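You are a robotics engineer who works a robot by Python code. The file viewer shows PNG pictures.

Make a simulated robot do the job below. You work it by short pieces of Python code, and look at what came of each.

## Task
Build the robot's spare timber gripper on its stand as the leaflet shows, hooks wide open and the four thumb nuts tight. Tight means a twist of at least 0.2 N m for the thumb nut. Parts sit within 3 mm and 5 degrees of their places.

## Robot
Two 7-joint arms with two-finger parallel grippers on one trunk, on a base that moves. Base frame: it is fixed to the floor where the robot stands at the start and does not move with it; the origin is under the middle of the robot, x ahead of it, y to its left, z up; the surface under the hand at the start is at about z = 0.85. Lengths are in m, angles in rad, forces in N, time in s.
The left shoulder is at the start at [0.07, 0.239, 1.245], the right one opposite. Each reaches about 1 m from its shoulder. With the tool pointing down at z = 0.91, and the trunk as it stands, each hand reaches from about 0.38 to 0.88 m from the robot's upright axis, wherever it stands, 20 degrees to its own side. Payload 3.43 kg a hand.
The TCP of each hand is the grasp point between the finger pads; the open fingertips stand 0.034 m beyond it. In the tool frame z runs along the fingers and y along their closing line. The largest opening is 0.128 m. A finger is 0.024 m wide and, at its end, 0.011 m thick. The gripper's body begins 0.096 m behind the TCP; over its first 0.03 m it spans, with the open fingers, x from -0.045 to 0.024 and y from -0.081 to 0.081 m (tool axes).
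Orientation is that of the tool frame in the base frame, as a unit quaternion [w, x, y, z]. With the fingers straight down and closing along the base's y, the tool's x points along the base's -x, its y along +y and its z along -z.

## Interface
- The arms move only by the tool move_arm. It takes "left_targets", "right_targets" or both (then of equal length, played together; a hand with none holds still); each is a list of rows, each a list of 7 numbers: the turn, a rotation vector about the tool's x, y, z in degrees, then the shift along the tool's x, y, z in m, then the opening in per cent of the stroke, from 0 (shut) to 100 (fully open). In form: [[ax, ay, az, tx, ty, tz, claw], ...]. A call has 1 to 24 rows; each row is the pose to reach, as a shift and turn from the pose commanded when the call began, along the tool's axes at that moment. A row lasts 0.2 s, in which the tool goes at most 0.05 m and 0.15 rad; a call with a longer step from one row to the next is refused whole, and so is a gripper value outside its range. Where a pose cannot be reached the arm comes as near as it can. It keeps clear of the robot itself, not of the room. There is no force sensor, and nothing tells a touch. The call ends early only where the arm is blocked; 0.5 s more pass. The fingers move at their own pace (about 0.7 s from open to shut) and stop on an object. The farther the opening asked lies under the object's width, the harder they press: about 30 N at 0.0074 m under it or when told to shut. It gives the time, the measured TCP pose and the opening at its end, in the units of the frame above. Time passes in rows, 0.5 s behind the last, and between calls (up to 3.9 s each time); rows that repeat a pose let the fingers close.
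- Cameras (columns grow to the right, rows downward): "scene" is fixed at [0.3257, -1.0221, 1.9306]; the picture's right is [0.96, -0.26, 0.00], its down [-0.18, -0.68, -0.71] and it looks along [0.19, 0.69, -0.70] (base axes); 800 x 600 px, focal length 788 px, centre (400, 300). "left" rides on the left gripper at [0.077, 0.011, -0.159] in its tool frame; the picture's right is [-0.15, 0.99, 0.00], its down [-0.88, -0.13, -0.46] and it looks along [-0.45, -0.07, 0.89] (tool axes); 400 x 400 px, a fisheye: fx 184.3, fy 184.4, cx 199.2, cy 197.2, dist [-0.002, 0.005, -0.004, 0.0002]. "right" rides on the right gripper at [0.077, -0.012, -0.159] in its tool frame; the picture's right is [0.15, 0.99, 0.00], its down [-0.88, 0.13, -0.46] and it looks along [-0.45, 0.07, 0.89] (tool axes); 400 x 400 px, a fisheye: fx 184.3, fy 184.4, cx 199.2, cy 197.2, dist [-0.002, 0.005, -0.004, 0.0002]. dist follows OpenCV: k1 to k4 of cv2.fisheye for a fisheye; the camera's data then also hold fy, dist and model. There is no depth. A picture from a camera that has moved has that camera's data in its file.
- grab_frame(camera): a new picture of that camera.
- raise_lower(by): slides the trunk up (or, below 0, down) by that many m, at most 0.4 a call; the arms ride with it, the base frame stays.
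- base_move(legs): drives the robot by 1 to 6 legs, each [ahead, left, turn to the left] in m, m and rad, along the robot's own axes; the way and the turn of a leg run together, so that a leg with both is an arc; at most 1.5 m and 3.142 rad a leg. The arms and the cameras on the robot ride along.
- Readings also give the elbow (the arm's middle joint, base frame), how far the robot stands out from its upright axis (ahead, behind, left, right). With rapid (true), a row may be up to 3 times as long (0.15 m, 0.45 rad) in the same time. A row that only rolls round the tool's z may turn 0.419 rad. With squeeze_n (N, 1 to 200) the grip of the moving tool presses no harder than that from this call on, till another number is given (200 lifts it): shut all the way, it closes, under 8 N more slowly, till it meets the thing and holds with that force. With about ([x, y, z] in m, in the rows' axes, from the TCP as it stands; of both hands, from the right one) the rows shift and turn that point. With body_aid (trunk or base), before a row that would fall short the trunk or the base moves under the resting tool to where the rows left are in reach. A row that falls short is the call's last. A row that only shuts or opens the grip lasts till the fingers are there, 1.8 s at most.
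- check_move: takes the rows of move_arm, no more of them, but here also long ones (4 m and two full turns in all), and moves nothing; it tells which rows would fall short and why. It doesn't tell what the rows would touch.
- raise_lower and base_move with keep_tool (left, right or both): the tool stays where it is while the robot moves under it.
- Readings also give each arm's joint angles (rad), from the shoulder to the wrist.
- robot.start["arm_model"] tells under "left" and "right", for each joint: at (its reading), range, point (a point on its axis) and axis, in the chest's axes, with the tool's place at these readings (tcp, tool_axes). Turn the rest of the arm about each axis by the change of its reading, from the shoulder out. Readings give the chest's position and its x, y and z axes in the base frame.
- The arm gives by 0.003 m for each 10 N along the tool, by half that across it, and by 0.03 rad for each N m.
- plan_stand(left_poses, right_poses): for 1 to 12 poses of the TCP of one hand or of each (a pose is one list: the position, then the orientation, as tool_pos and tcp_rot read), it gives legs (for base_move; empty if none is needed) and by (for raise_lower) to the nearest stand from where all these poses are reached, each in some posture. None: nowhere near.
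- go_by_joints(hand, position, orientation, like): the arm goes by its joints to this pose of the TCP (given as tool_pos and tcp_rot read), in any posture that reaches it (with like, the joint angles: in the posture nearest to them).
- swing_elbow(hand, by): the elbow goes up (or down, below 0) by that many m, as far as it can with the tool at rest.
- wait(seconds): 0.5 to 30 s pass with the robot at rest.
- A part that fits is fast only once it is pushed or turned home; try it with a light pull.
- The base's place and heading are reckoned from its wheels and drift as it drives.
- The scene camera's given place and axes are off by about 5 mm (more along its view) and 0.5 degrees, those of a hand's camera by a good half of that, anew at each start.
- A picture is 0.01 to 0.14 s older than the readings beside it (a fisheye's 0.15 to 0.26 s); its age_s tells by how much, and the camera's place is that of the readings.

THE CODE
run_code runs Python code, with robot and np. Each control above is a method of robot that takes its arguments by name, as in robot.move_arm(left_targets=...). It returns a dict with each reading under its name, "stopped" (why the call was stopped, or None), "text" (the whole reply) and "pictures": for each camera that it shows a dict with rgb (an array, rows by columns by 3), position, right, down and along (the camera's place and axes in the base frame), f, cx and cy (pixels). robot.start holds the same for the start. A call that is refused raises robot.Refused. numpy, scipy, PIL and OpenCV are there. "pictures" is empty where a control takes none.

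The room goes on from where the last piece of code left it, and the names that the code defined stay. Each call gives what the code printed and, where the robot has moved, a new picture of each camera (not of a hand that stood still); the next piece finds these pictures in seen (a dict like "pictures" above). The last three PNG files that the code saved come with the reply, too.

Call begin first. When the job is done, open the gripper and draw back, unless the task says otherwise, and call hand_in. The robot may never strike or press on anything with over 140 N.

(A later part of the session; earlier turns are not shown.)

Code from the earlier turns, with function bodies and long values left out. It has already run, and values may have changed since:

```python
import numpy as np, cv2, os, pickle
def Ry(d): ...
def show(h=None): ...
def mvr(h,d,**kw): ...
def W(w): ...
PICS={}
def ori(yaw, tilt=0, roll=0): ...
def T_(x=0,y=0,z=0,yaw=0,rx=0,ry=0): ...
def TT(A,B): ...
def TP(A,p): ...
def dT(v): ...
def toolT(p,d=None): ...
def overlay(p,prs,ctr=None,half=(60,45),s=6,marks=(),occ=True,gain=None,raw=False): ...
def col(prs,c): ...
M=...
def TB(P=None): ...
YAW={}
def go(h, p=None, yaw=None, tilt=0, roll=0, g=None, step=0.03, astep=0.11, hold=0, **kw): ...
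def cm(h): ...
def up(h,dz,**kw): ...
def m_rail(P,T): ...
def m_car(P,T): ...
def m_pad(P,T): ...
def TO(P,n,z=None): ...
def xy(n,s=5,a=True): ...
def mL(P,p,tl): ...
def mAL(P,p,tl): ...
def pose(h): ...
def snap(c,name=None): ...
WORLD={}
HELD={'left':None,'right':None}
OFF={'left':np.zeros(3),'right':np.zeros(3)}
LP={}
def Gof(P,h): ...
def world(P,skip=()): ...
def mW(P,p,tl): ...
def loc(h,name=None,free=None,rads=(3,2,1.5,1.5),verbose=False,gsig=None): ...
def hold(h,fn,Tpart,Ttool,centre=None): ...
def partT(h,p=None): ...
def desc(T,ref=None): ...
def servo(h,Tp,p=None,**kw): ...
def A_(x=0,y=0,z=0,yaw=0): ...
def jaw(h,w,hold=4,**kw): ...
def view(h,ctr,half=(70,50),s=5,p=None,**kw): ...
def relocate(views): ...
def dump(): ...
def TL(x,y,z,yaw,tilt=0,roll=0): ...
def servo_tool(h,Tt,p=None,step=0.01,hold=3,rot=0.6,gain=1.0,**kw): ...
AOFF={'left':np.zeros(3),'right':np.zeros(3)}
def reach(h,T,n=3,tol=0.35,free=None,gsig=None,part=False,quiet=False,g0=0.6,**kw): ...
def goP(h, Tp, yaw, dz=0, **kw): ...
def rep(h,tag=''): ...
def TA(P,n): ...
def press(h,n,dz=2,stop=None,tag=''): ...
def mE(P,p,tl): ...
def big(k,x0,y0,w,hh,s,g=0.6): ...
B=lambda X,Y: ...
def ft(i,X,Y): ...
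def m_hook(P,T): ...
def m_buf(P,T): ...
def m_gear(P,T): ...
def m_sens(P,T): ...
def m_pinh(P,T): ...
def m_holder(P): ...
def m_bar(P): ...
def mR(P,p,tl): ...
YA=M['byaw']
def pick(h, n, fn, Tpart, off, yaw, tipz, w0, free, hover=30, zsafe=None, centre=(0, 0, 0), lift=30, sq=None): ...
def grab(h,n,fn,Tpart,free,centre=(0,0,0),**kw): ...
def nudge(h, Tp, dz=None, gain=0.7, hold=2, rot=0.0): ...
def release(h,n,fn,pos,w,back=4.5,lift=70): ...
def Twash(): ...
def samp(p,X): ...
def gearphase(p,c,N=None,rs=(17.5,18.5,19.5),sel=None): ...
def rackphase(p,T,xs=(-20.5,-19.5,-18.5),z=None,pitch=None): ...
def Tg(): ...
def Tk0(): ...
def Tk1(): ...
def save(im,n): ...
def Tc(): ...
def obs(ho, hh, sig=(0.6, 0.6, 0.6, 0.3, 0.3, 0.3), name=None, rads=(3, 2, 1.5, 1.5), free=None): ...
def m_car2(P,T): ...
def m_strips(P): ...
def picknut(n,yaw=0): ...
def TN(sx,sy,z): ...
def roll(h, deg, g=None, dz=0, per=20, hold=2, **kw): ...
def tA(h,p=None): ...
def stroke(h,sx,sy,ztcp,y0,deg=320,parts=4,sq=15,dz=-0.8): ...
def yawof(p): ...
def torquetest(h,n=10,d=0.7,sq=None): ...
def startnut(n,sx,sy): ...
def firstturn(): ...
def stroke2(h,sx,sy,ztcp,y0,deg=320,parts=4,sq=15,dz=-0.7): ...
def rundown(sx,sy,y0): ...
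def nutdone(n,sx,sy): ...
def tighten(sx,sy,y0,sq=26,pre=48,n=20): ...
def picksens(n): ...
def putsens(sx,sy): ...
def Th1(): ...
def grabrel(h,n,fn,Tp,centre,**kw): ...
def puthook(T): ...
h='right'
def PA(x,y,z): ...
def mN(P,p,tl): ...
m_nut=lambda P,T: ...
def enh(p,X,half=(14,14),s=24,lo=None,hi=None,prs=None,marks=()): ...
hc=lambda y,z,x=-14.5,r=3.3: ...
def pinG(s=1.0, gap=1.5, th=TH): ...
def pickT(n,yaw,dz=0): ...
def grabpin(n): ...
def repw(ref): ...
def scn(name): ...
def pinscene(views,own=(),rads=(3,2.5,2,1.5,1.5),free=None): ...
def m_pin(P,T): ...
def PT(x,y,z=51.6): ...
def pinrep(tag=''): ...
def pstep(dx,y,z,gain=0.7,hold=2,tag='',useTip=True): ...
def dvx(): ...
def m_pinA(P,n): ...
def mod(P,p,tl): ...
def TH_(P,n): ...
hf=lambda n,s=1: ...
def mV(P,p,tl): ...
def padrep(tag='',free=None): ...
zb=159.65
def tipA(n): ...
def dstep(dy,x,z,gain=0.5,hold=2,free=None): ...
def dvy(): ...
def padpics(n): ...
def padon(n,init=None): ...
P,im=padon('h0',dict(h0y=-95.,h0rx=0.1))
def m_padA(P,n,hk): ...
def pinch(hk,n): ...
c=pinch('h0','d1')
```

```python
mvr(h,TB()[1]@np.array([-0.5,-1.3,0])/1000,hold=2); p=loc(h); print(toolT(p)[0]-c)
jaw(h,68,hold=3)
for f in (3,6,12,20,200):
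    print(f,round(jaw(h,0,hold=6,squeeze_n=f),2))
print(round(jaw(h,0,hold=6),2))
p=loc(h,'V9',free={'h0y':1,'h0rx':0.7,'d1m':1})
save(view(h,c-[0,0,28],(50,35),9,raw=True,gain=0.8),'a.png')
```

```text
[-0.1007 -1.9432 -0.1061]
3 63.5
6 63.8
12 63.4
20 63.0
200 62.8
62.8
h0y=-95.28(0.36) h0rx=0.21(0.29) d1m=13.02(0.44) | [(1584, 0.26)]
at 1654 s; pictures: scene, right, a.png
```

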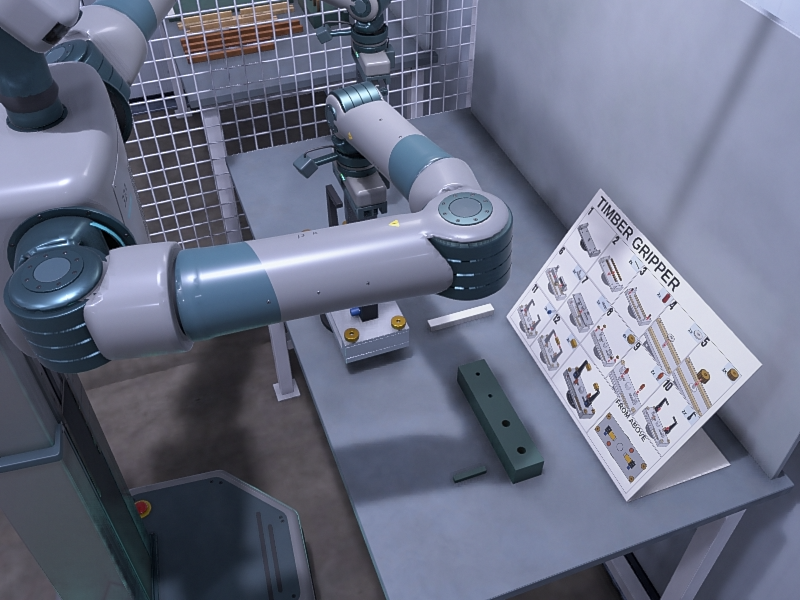

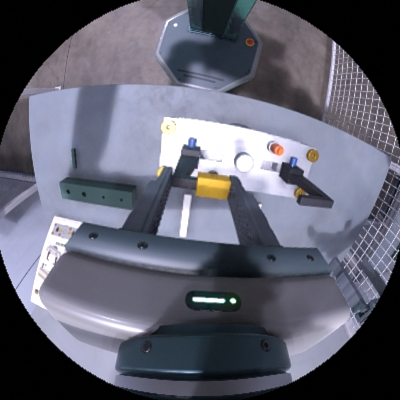

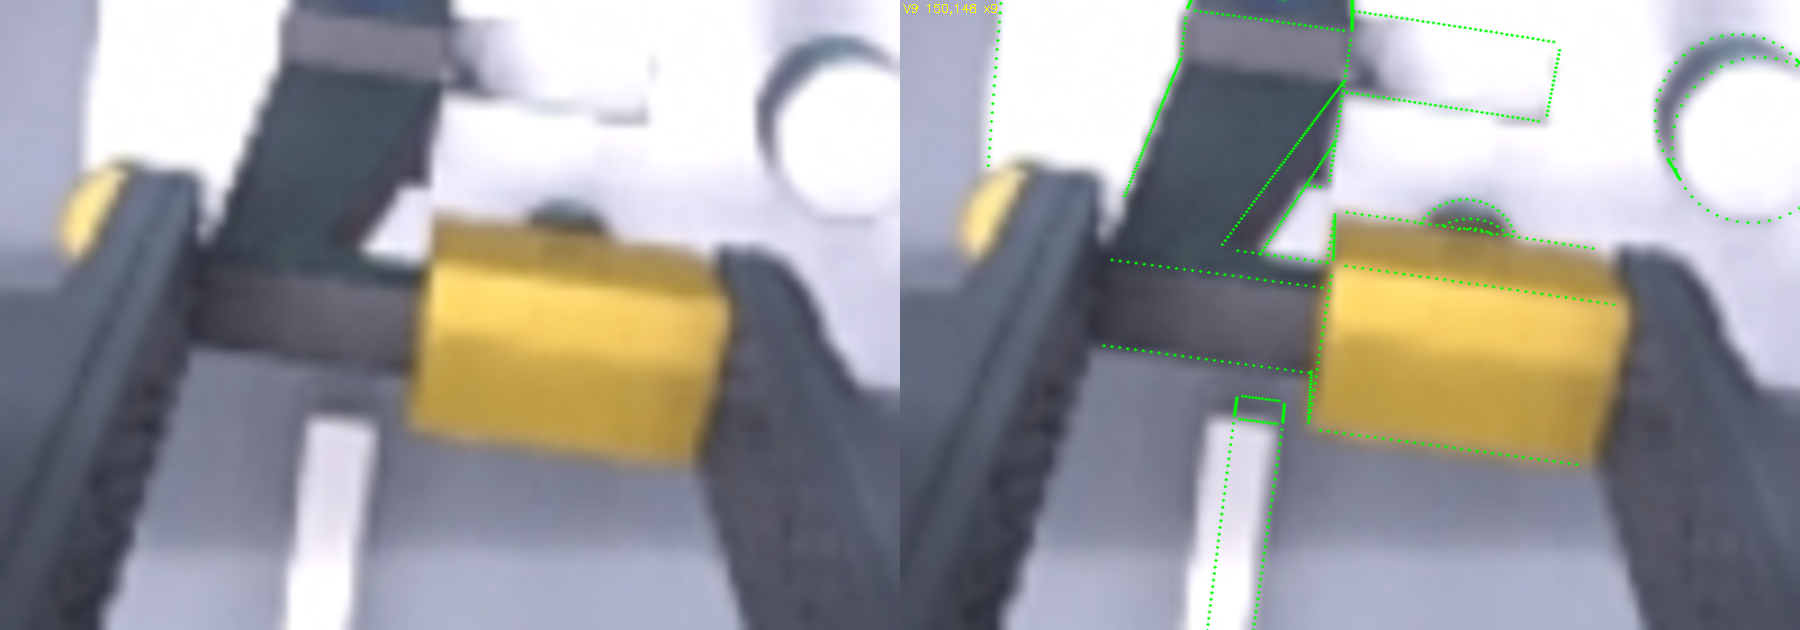

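```python
print(round(jaw(h,0,hold=5,squeeze_n=4),2))
print(jaw(h,80,hold=4,squeeze_n=200))
up(h,50,step=0.015,hold=2)
p=loc(h,'V10',free={**hf('h0',0.7),'d1m':1.,'d1w':0.5,'d1h':0.5,'h1y':0.7})
save(view(h,PA(0,0,130),(100,60),4,raw=True,gain=0.8),'a.png'); dump()
show('left')
```

```text
63.5
79.5
h0x=1.29(0.41) h0y=-95.42(0.41) h0a=90.11(0.48) h0rx=0.14(0.27) h0ry=-0.14(0.23) d1m=13.21(0.41) d1w=0.06(0.34) d1h=122.52(0.48) h1y=94.32(0.33) | [(1642, 0.23)]
left [0.622  0.3307 1.0805] rpy [-0.11  0.23  0.09] w 0.1279 q [1.993, 1.121, -2.155, 1.81, 1.7, -1.337, 0.623] elb [0.3291, 0.495, 1.393] stop None t 1659.5
at 1660 s; pictures: scene, right, a.png
```

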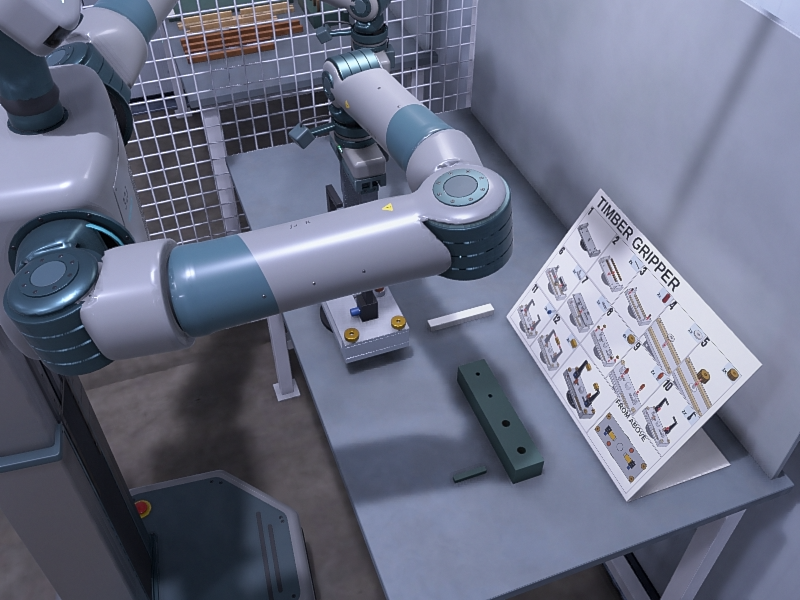

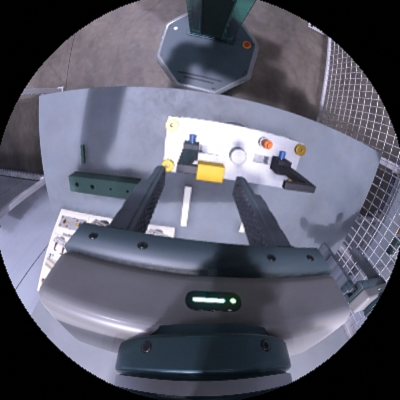

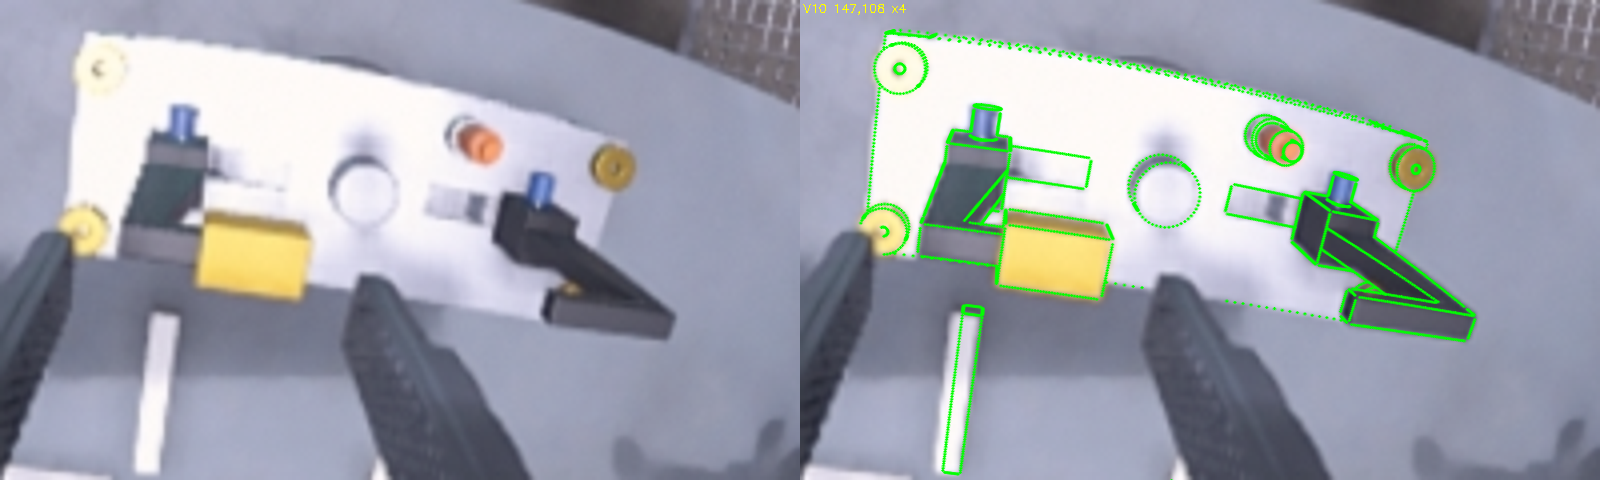

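```python
go(h,(600,-330,1140),-20); show(h)
h='left'
print(cm(h),YAW[h])
go(h,(770,265,1020),M['d0a']-180,g=W(0.04)); show(h)
go(h,(783,260,950),M['d0a']-180,step=0.02,hold=3); show(h)
p=loc(h,'W0',free=xy('d0',2)); print(p['dev'],p['adev'])
save(view(h,TO(M,'d0')[0],(60,50),7,raw=True),'a.png')
```

```text
right [ 0.5973 -0.3283  1.1359] rpy [ -0.11  -0.02 -20.31] w 0.0795 q [1.695, 0.784, -1.597, 2.028, -1.47, 1.587, -1.546] elb [0.4502, -0.6372, 1.3652] stop None t 1662.9
[ 620.  330. 1080.] 0
left [0.7692 0.2642 1.022 ] rpy [  0.04   0.16 -64.86] w 0.0393 q [1.707, 0.742, -2.021, 1.286, 1.772, -1.258, -0.641] elb [0.4613, 0.389, 1.3608] stop None t 1665.7
left [0.7834 0.2613 0.9515] rpy [  0.1    0.06 -64.86] w 0.0393 q [1.583, 0.674, -2.037, 1.164, 1.768, -1.154, -0.682] elb [0.4834, 0.3658, 1.3186] stop None t 1667.2
d0x=785.53(0.55) d0y=259.11(0.43) d0a=114.74(0.82) | [(596, 0.34)]
[-0.15   -0.0647  1.3324] [ 0.2143 -0.233   0.045 ]
at 1667 s; pictures: scene, right, left, a.png
```

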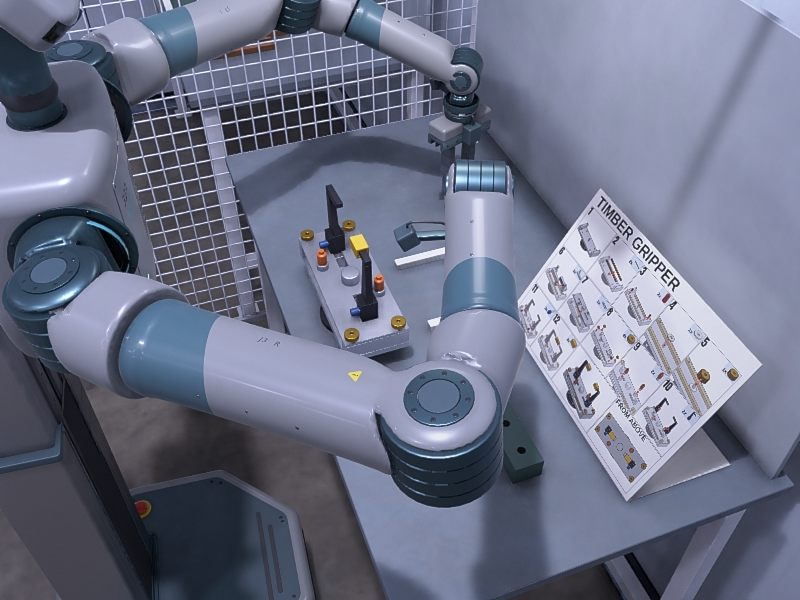

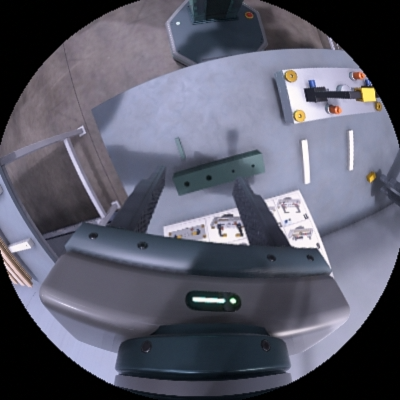

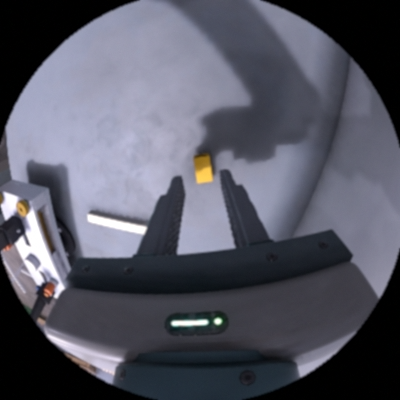

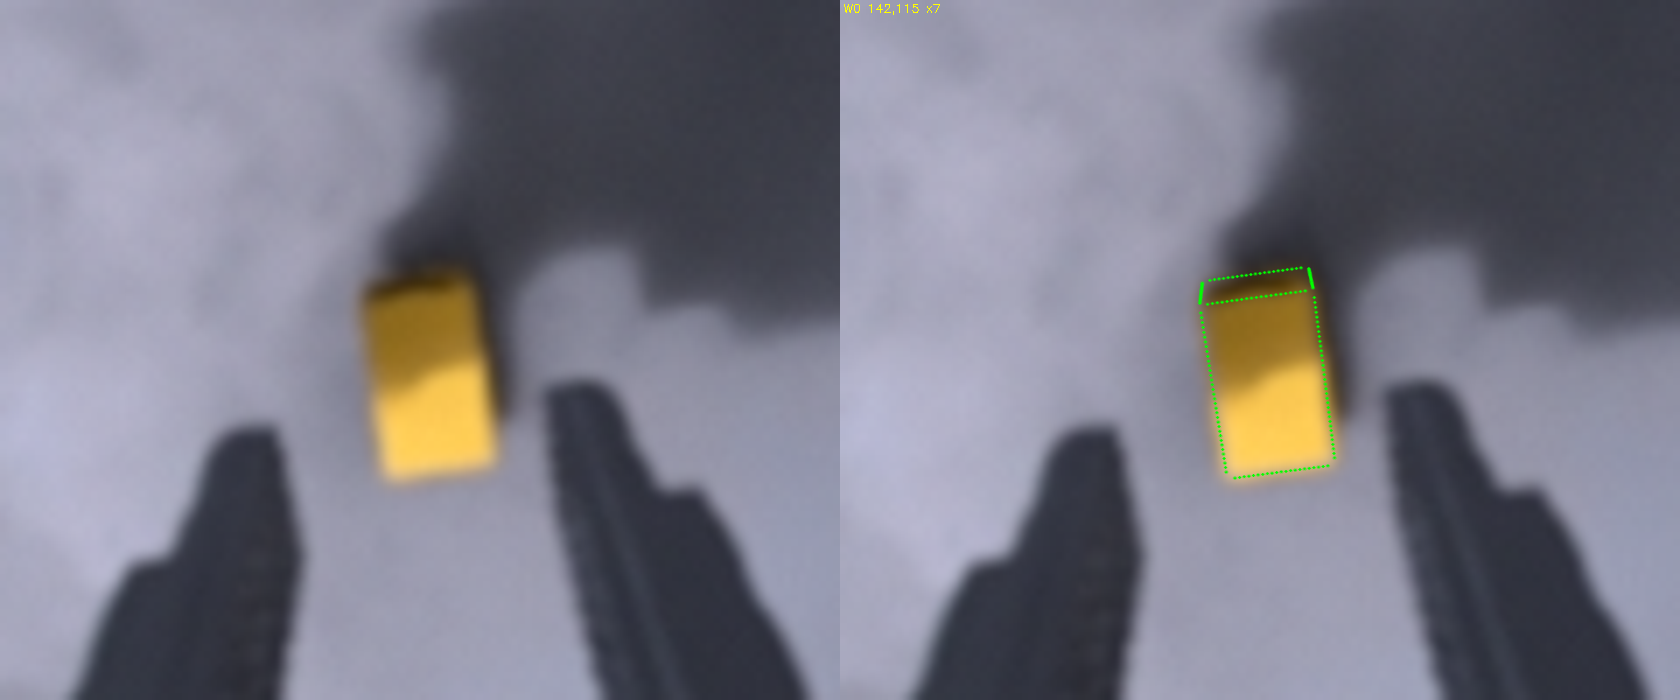

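```python
pick(h,'d0',m_pad,lambda:TO(M,'d0'),(0,0),M['d0a']-180,2.5,40,xy('d0',1),hover=25)
p=loc(h,'W1',free=xy('d0',0.7)); print(desc(toolT(p),TO(M,'d0')), p['d'], pose(h)[0]); show(h)
grabrel(h,'d0',m_pad,TO(M,'d0'),(0,0,9))
G=HELD[h]['G']; print(G)
pitch=np.degrees(np.arcsin(G[1][2,0]))
HELD[h]['G']=(G[0]*np.array([1,0,1]),Ry(-pitch)@np.diag([1.,-1,-1])); print(HELD[h]['G'])
up(h,30,step=0.01,hold=2)
p=loc(h,'W2',gsig=(0.5,0.3,0.4,0,0,0))
save(overlay(p,col(m_pad(M,partT(h)),(255,0,0)),TP(partT(h),(4,0,9)),(24,27),16,occ=False,gain=0.8,raw=True),'a.png')
```

```text
d0x=785.28(0.51) d0y=259.19(0.40) d0a=114.82(0.66) | [(448, 0.24)]
dev [-1.1 -0.8  1.3]
 err [-0.1  -2.62  2.01] [ 0.17  0.04 -0.08] dev [-1.2 -2.4  3.1] [ 0.23  0.04 -0.14]
 err [-0.21 -1.17  0.45] [ 0.13  0.01 -0.12] dev [-1.4 -2.6  2.7] [ 0.26  0.03 -0.21]
 err [ 0.52  0.82 -0.9 ] [-0.27  0.17 -0.07] dev [-0.9 -1.6  1.8] [-0.08  0.19 -0.21]
d0x=785.19(0.54) d0y=259.38(0.44) d0a=114.50(0.52) | [(315, 0.3)]
d0x=785.16(0.47) d0y=259.41(0.40) d0a=114.42(0.45) | [(316, 0.3)]
[ 0.42 -0.76 35.56] rot [-179.72   -0.44    0.29] [-0.5085 -0.2437  0.2388  0.0202  0.0344  0.0081] [0.786 0.26  0.886]
left [0.786 0.26  0.886] rpy [ -0.29  -0.19 -65.37] w 0.0393 q [1.454, 0.628, -2.0, 1.042, 1.756, -1.091, -0.75] elb [0.4902, 0.3505, 1.2736] stop None t 1671.5
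w 20.8 G [-0.3   0.04 35.56] [[1.0, 0.005, -0.003], [0.005, -1.0, -0.005], [-0.003, 0.005, -1.0]]
(array([-0.3047,  0.0444, 35.5645]), array([[ 1.    ,  0.0049, -0.0032],
       [ 0.0049, -1.    , -0.0049],
       [-0.0032,  0.0049, -1.    ]]))
(array([-0.3047,  0.    , 35.5645]), array([[ 1.    ,  0.    , -0.0032],
       [ 0.    , -1.    ,  0.    ],
       [-0.0032,  0.    , -1.    ]]))
gl0=0.08(0.29) gl1=0.07(0.22) gl2=0.06(0.37) | [(465, 0.31)]
at 1674 s; pictures: scene, left, a.png
```

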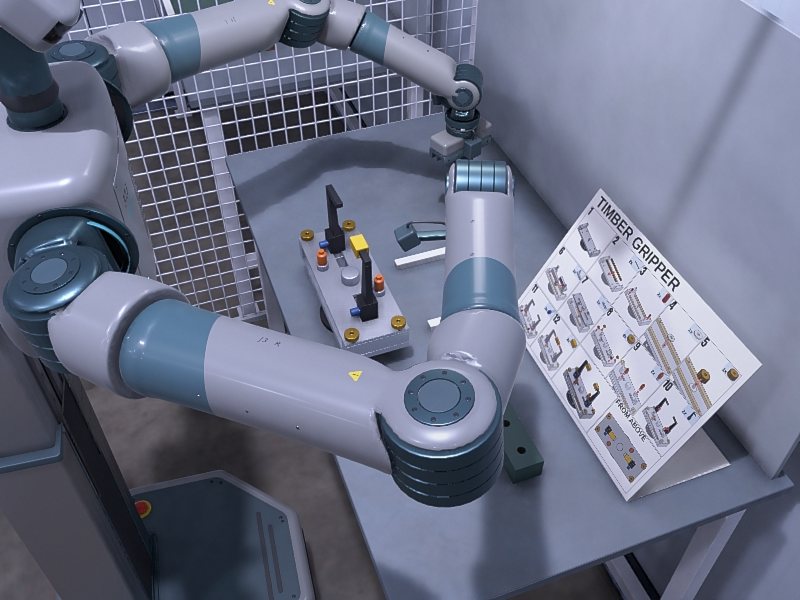

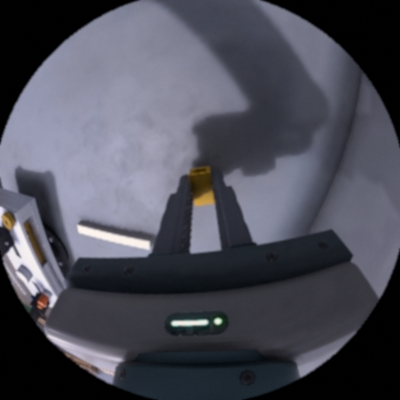

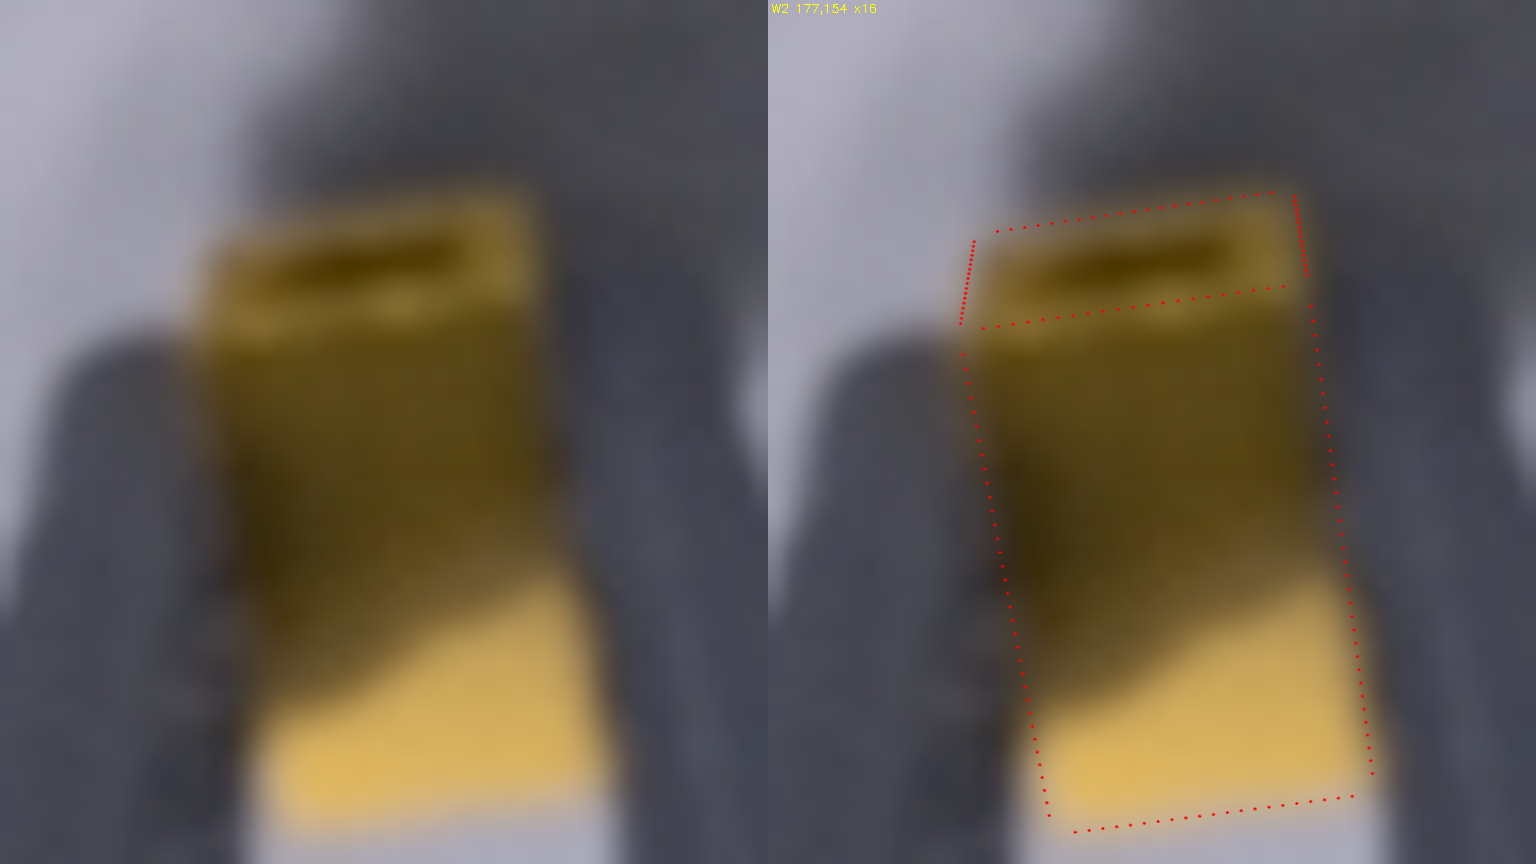

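```python
go(h,(740,240,1060),-70,step=0.025)
go(h,(640,190,1140),-84.5)
goP(h,A_(1.3,94,200,90),-84.5,hold=3); show(h)
PADY=90
T,o=padrep(free=hf('h1',0.5)); print(tipA('h1'))
OFF[h]=LP[h]['dev'].copy(); AOFF[h]=LP[h]['adev']*0.6
servo(h,A_(1.3,94,184,90),step=0.01); padrep()
servo(h,A_(1.3,94,177,90),step=0.005,gain=0.7); T,o=padrep()
z0=(LP[h]['dev'])[2]
for i in range(9):
    up(h,-1.1,hold=2); T,o=padrep()
    if LP[h]['dev'][2]-z0>3.4: break
save(view(h,PA(0,94,120),(60,70),6,raw=True),'a.png')
```

```text
left [0.4926 0.1121 1.138 ] rpy [  0.08  -0.08 -84.6 ] w 0.0208 q [2.035, 0.881, -1.977, 2.365, 1.744, -1.337, -0.072] elb [0.3996, 0.4327, 1.4459] stop None t 1679.8
h1x=1.10(0.32) h1y=94.25(0.34) h1a=-88.22(0.48) h1rx=-0.12(0.31) h1ry=-0.04(0.26) | [(890, 0.36)]
 bottom [  0.07  92.71 200.82] mouth [  0.08 110.52 210.35] rot [ 0.11 -0.15 -0.13] dev [-1.3 -1.4  0.8] w 20.8
[  2.4041  49.6208 167.8061]
 bottom [  0.84  94.41 182.92] mouth [  0.87 112.21 192.47] rot [ 0.15 -0.21 -0.21] dev [-1.9 -1.  -0.3] w 20.8
 bottom [  1.5   94.6  177.16] mouth [  1.4  112.47 186.57] rot [-0.28  0.01  0.32] dev [-1.5 -0.4  0.2] w 20.8
 bottom [  1.37  94.02 176.24] mouth [  1.26 111.88 185.66] rot [-0.26 -0.02  0.34] dev [-1.7 -0.9  0.4] w 20.8
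 bottom [  1.7   94.79 175.1 ] mouth [  1.61 112.67 184.49] rot [-0.35 -0.    0.27] dev [-1.3 -0.1  0.4] w 20.8
 bottom [  1.9   95.11 173.95] mouth [  1.81 113.   183.33] rot [-0.37  0.    0.28] dev [-1.1  0.2  0.3] w 20.8
 bottom [  2.16  95.58 173.38] mouth [  2.07 113.46 182.77] rot [-0.34  0.03  0.31] dev [-0.9  0.7  0.8] w 20.8
 bottom [  2.18  96.07 173.69] mouth [  2.09 113.95 183.09] rot [-0.32  0.03  0.3 ] dev [-0.8  1.1  2.3] w 20.8
 bottom [  2.22  95.93 173.63] mouth [  2.14 113.81 183.03] rot [-0.32  0.03  0.29] dev [-0.8  1.   3.3] w 20.8
 bottom [  2.64  94.98 173.88] mouth [  2.58 112.81 183.38] rot [-0.02  0.18  0.29] dev [-0.3 -0.1  4.6] w 20.8
at 1688 s; pictures: scene, left, a.png
```

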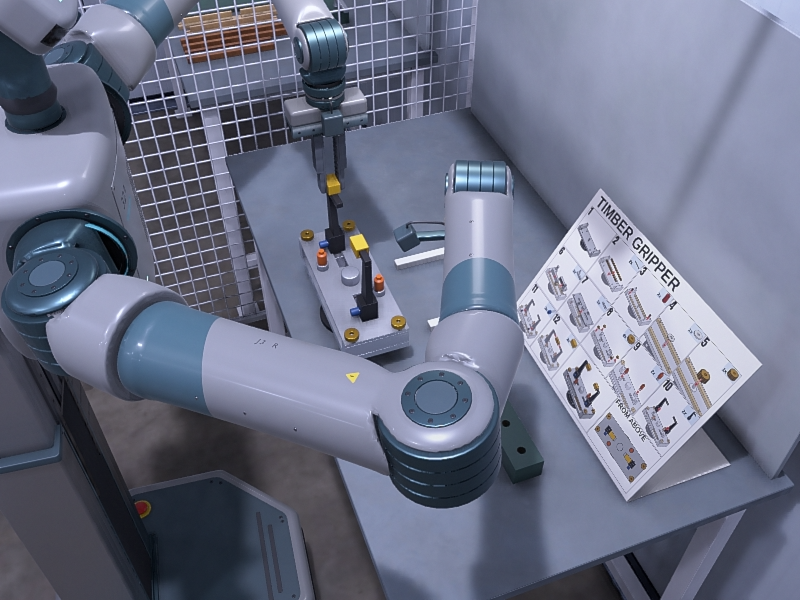

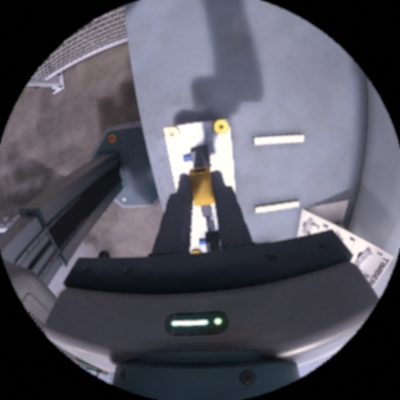

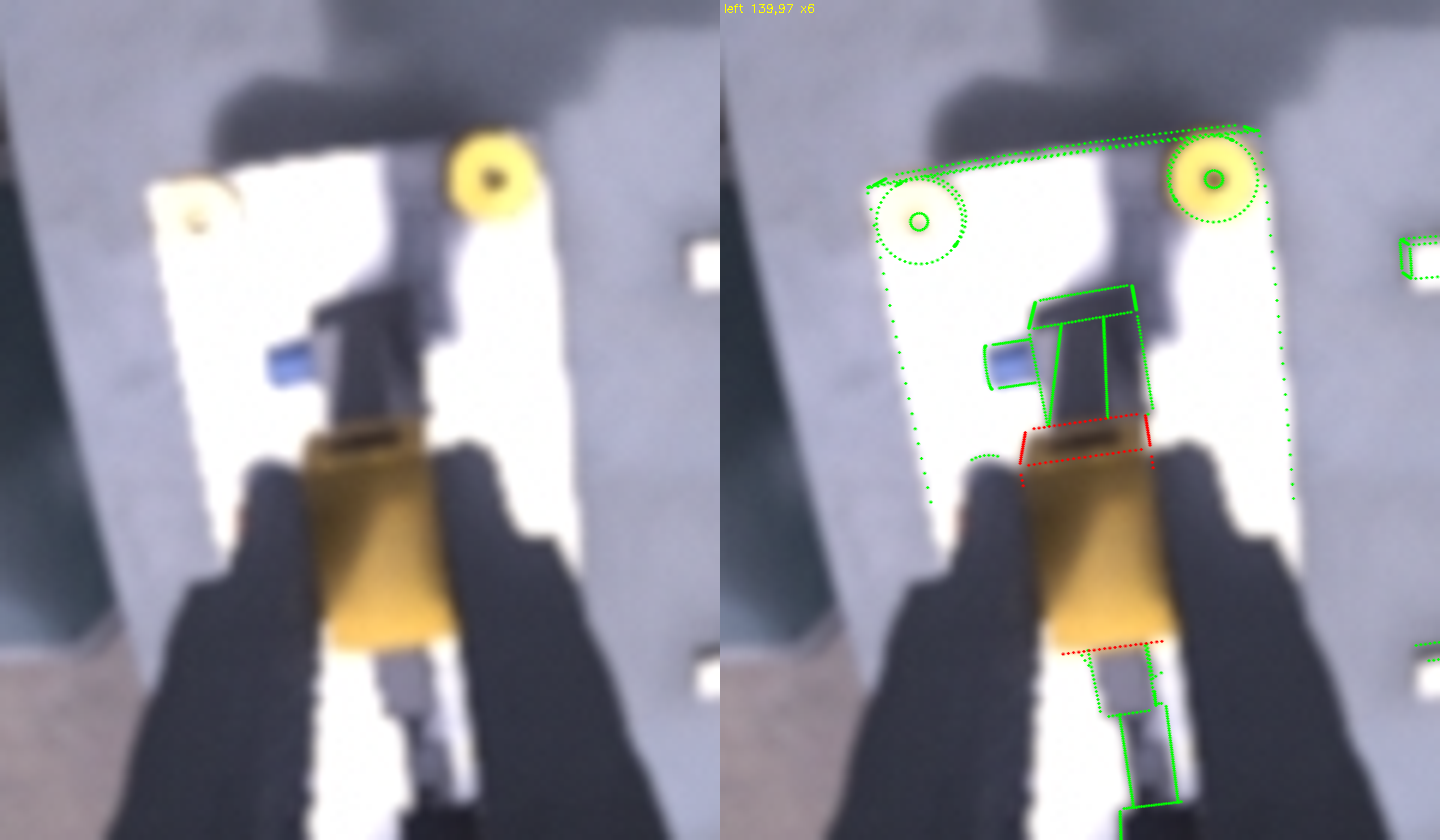

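```python
up(h,13,step=0.005)
LP[h]['dev']=TB()[1]@np.array([-1.3,-0.4,0.3]); OFF[h]=LP[h]['dev'].copy()
zb=159.1; PADY=91.2
servo(h,A_(2.6,22,183,PADY),step=0.02); T,o=padrep()
servo(h,A_(2.6,24,166,PADY),step=0.008); T,o=padrep()
servo(h,A_(2.7,27,zb,PADY),step=0.005,gain=0.7); T,o=padrep(free=hf('h1',0.6))
print(tipA('h1'))
p=LP[h]; PICS['W3']=p
a=overlay(p,col(m_pad(M,partT(h)),(255,0,0))+m_hook(M,TH_(M,'h1')),TP(partT(h),(25,0,9)),(26,36),12,occ=False,gain=0.8,raw=True)
s=scn('S16'); s['occ']=[]
b=overlay(s,col(m_pad(M,partT(h)),(255,0,0))+world(M),PA(0,55,165),(26,36),12,gain=0.7)
save(np.hstack([a,b]),'a.png')
```

```text
bottom [  3.74  22.52 182.  ] mouth [  3.46  40.37 191.46] rot [-0.11  0.12 -0.24] dev [-0.1  0.2 -0.7] w 20.8
 bottom [  2.11  23.59 167.71] mouth [  1.73  41.42 177.19] rot [-0.06  0.24  0.13] dev [-0.4 -0.2  1. ] w 20.8
h1x=1.06(0.33) h1y=94.11(0.38) h1a=-88.30(0.42) h1rx=-0.18(0.27) h1ry=0.06(0.20) | [(922, 0.26)]
 bottom [  1.52  27.24 159.56] mouth [  1.14  45.06 169.06] rot [-0.01  0.18  0.13] dev [-1.4  0.2  1. ] w 20.8
[  2.4999  49.6143 167.8531]
at 1693 s; pictures: scene, left, a.png
```

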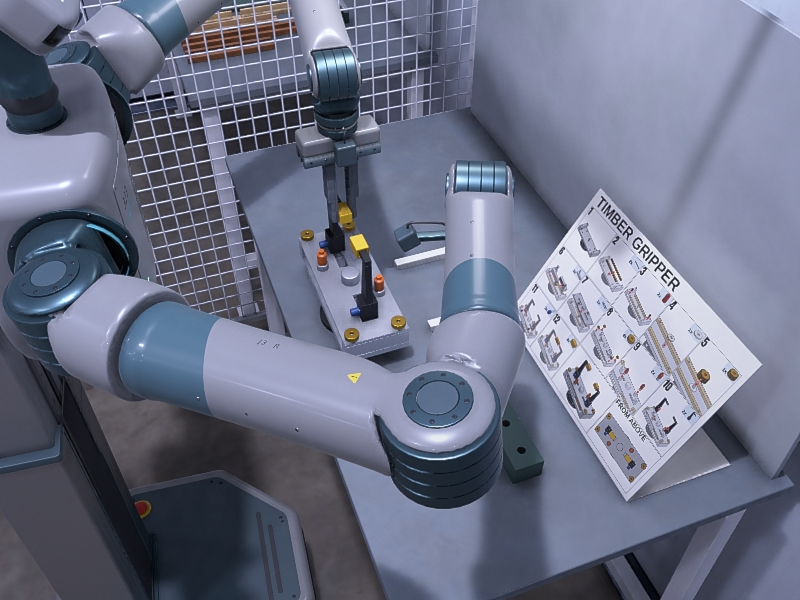

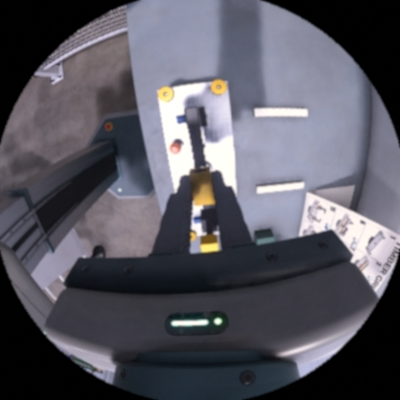

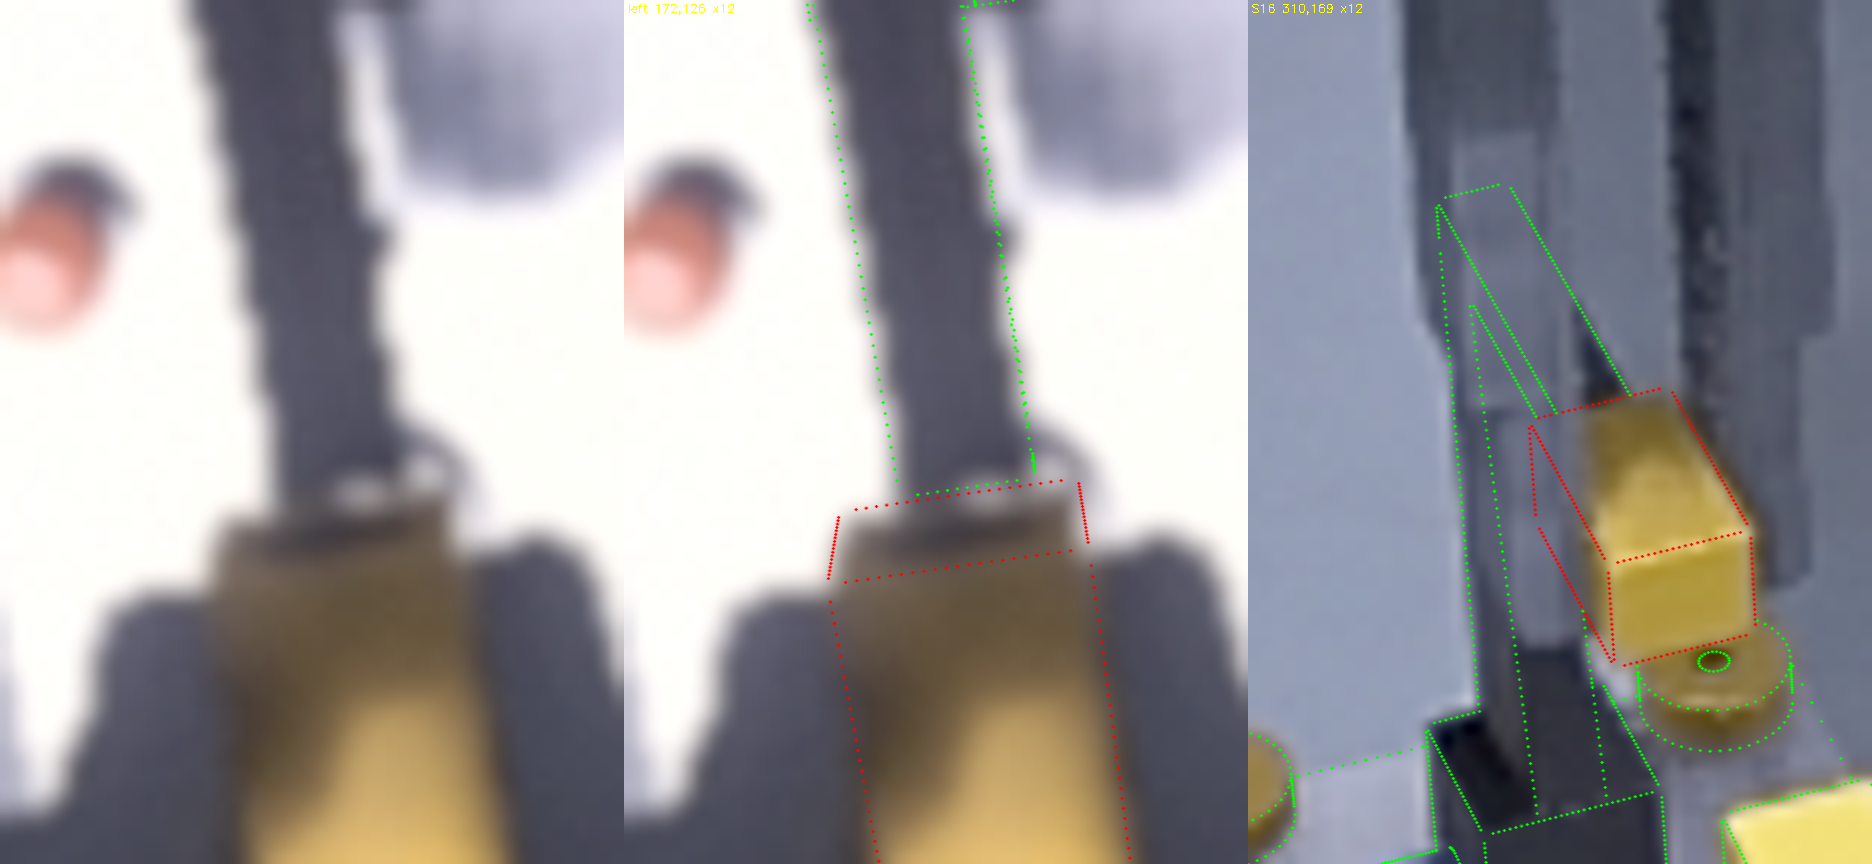

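```python
xb=2.6
T,o=dstep(0.8,xb,zb,0.9)
T,o=dstep(0.8,xb,zb,0.6)
for i in range(9):
    T,o=dstep(1.15,xb,zb,0.5)
    if dvy()<-2.6: break
def lpics():
    p=LP[h]
    a=overlay(p,col(m_pad(M,partT(h)),(255,0,0))+m_hook(M,TH_(M,'h1')),TP(partT(h),(32,0,9)),(26,46),10,occ=False,gain=0.8,raw=True)
    s=scn(None); s['occ']=[]
    b=overlay(s,col(m_pad(M,partT(h)),(255,0,0))+world(M),PA(0,70,135),(30,46),10,gain=0.7)
    save(np.hstack([a,b]),'a.png')
lpics()
```

```text
bottom [  3.11  28.42 158.75] mouth [  2.73  46.25 168.24] rot [-0.03  0.17  0.14] dev [-1.1  0.6  0.6] w 20.8
 bottom [  3.89  29.22 158.91] mouth [  3.51  47.04 168.4 ] rot [-0.04  0.2   0.12] dev [-0.3  0.6  0.5] w 20.8
 bottom [  3.38  29.68 159.13] mouth [  2.99  47.5  168.63] rot [0.01 0.17 0.13] dev [-0.4 -0.1  0.6] w 20.8
 bottom [  3.43  31.92 158.22] mouth [  3.05  49.74 167.72] rot [-0.01  0.23  0.12] dev [-0.1  1.  -0.3] w 20.8
 bottom [  3.31  32.07 158.32] mouth [  2.93  49.89 167.83] rot [0.03 0.22 0.14] dev [-0.  -0.1 -0.6] w 20.8
 bottom [  2.84  34.13 158.95] mouth [  2.45  51.95 168.46] rot [0.01 0.13 0.13] dev [-0.4  0.9 -0.4] w 20.8
 bottom [  2.9   35.18 159.01] mouth [  2.5   53.   168.51] rot [-0.    0.17  0.18] dev [-0.4  0.8 -0.4] w 20.8
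 bottom [  3.17  36.57 159.53] mouth [  2.8   54.39 169.03] rot [0.01 0.21 0.11] dev [-0.2  1.   0.1] w 20.8
 bottom [  2.24  37.82 158.49] mouth [  1.86  55.65 167.98] rot [-0.04  0.21  0.16] dev [-1.   1.1 -0.7] w 20.8
 bottom [  2.42  37.97 158.49] mouth [  2.03  55.8  167.97] rot [-0.06  0.21  0.16] dev [-1.3  0.1 -1. ] w 20.8
 bottom [  3.29  39.2  158.92] mouth [  2.9   57.03 168.42] rot [-0.03  0.23  0.18] dev [-0.7  0.2 -0.9] w 20.8
at 1701 s; pictures: scene, left, a.png
```

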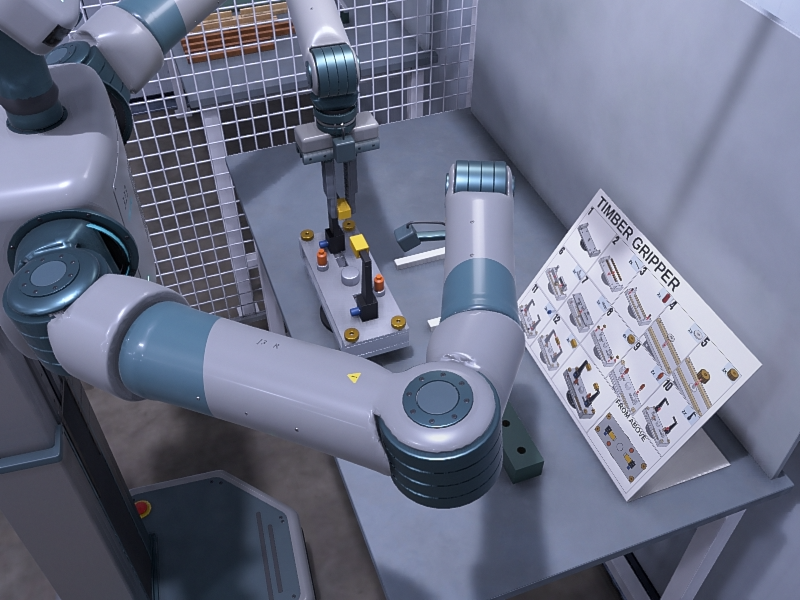

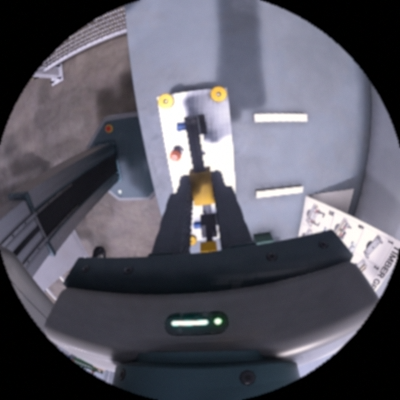

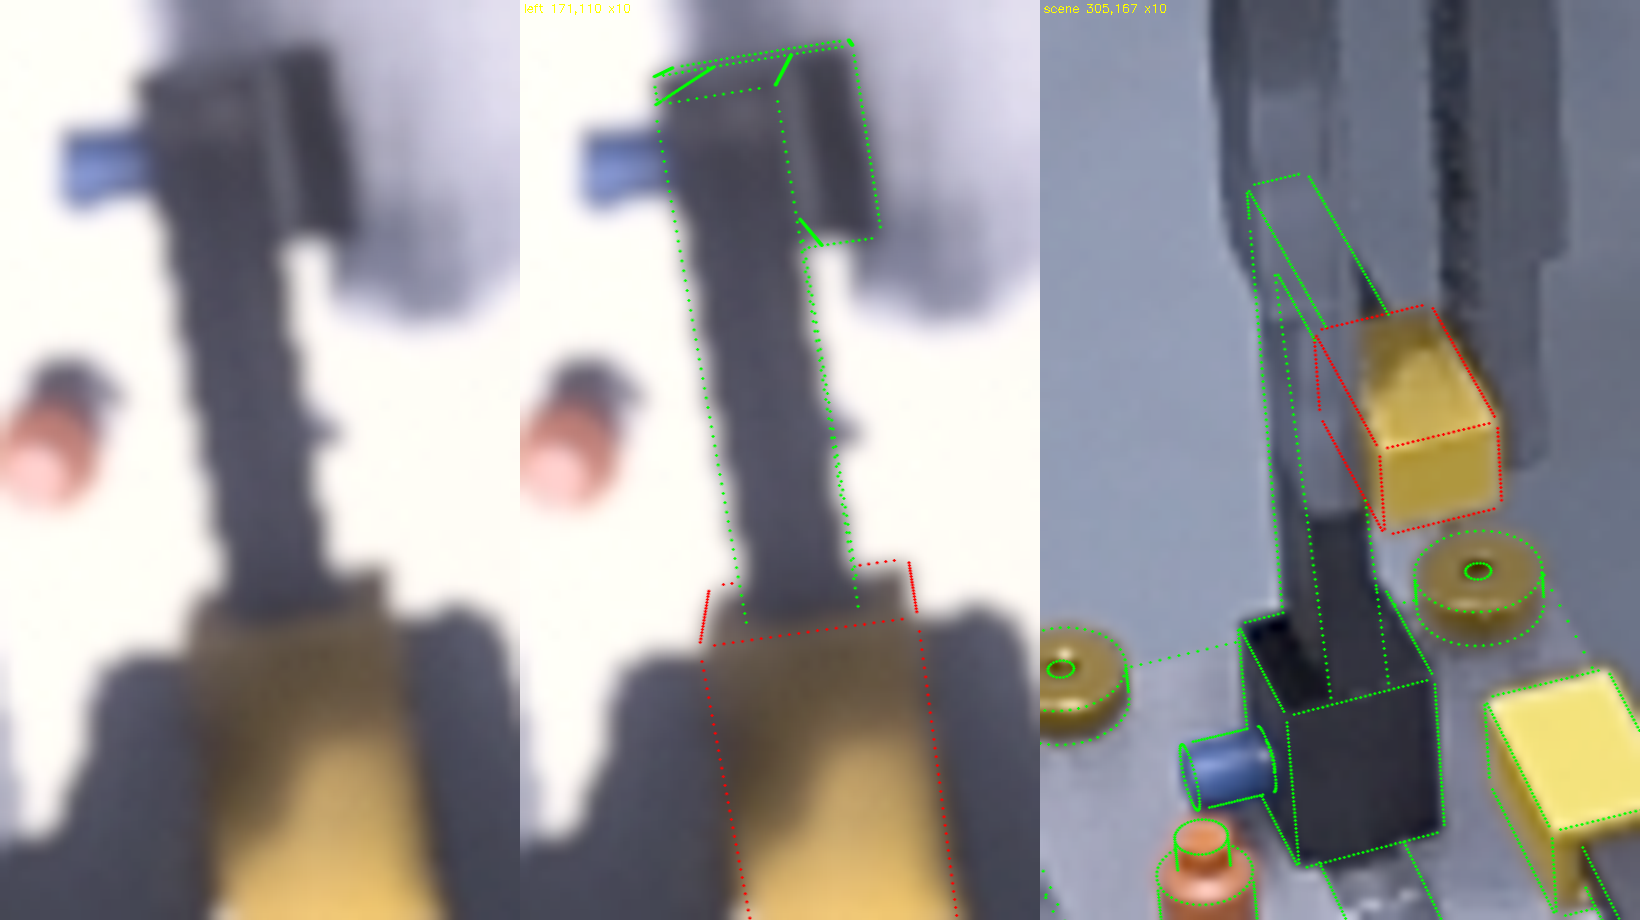

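```python
for dy in (3,3,3,3,3,2.5,2,2,1.5,1.5,1.5,1.5,1.2,1.2,1.2):
    xb=2.5-(min(o[1],82)-50)*0.028
    T,o=dstep(dy,xb,zb+0.1,0.25)
    if dvy()<-2.0 or o[1]>87.5: break
lpics()
```

```text
bottom [  3.47  42.54 159.24] mouth [  3.04  60.38 168.71] rot [-0.1   0.12  0.24] dev [-0.4  0.6 -0.7] w 20.8
 bottom [  3.35  44.82 158.65] mouth [  2.92  62.64 168.14] rot [-0.03  0.06  0.2 ] dev [-0.4 -0.2 -1.3] w 20.8
 bottom [  3.24  47.39 159.3 ] mouth [  2.83  65.21 168.79] rot [-0.04  0.12  0.17] dev [-0.2 -0.6 -0.7] w 20.8
 bottom [  2.91  51.05 159.92] mouth [  2.52  68.88 169.41] rot [-0.05  0.17  0.17] dev [-0.4  0.1 -0.1] w 20.8
 bottom [  2.65  53.35 159.89] mouth [  2.22  71.18 169.38] rot [-0.04  0.06  0.21] dev [-0.6 -0.6  0. ] w 20.8
 bottom [  2.14  56.66 159.75] mouth [  1.76  74.48 169.25] rot [-0.01  0.13  0.12] dev [-1.   0.1  0.1] w 20.8
 bottom [  2.6   57.3  159.77] mouth [  2.21  75.13 169.25] rot [-0.06  0.2   0.17] dev [-0.5 -1.2  0.2] w 20.8
 bottom [  2.57  60.03 159.66] mouth [  2.15  77.88 169.12] rot [-0.15  0.16  0.21] dev [-0.4 -0.4  0.3] w 20.8
 bottom [  2.5   61.19 159.33] mouth [  2.08  79.04 168.79] rot [-0.15  0.08  0.17] dev [-0.4 -0.7  0. ] w 20.8
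 bottom [  1.84  62.99 159.69] mouth [  1.45  80.83 169.15] rot [-0.14  0.19  0.15] dev [-0.9 -0.4  0.4] w 20.8
 bottom [  1.31  64.29 159.14] mouth [  0.92  82.12 168.63] rot [-0.06  0.1   0.1 ] dev [-1.6 -0.7 -0. ] w 20.8
 bottom [  1.37  65.15 159.31] mouth [  0.97  82.97 168.81] rot [ 0.02 -0.01  0.07] dev [-1.8 -1.4  0.1] w 20.8
 bottom [  2.36  65.88 159.09] mouth [  1.95  83.73 168.54] rot [-0.17 -0.23 -0.01] dev [-1.1 -1.7 -0.1] w 20.8
 bottom [  2.69  66.57 159.53] mouth [  2.24  84.43 168.95] rot [-0.24 -0.29  0.09] dev [-0.7 -2.2  0.3] w 20.8
at 1711 s; pictures: scene, left, a.png
```

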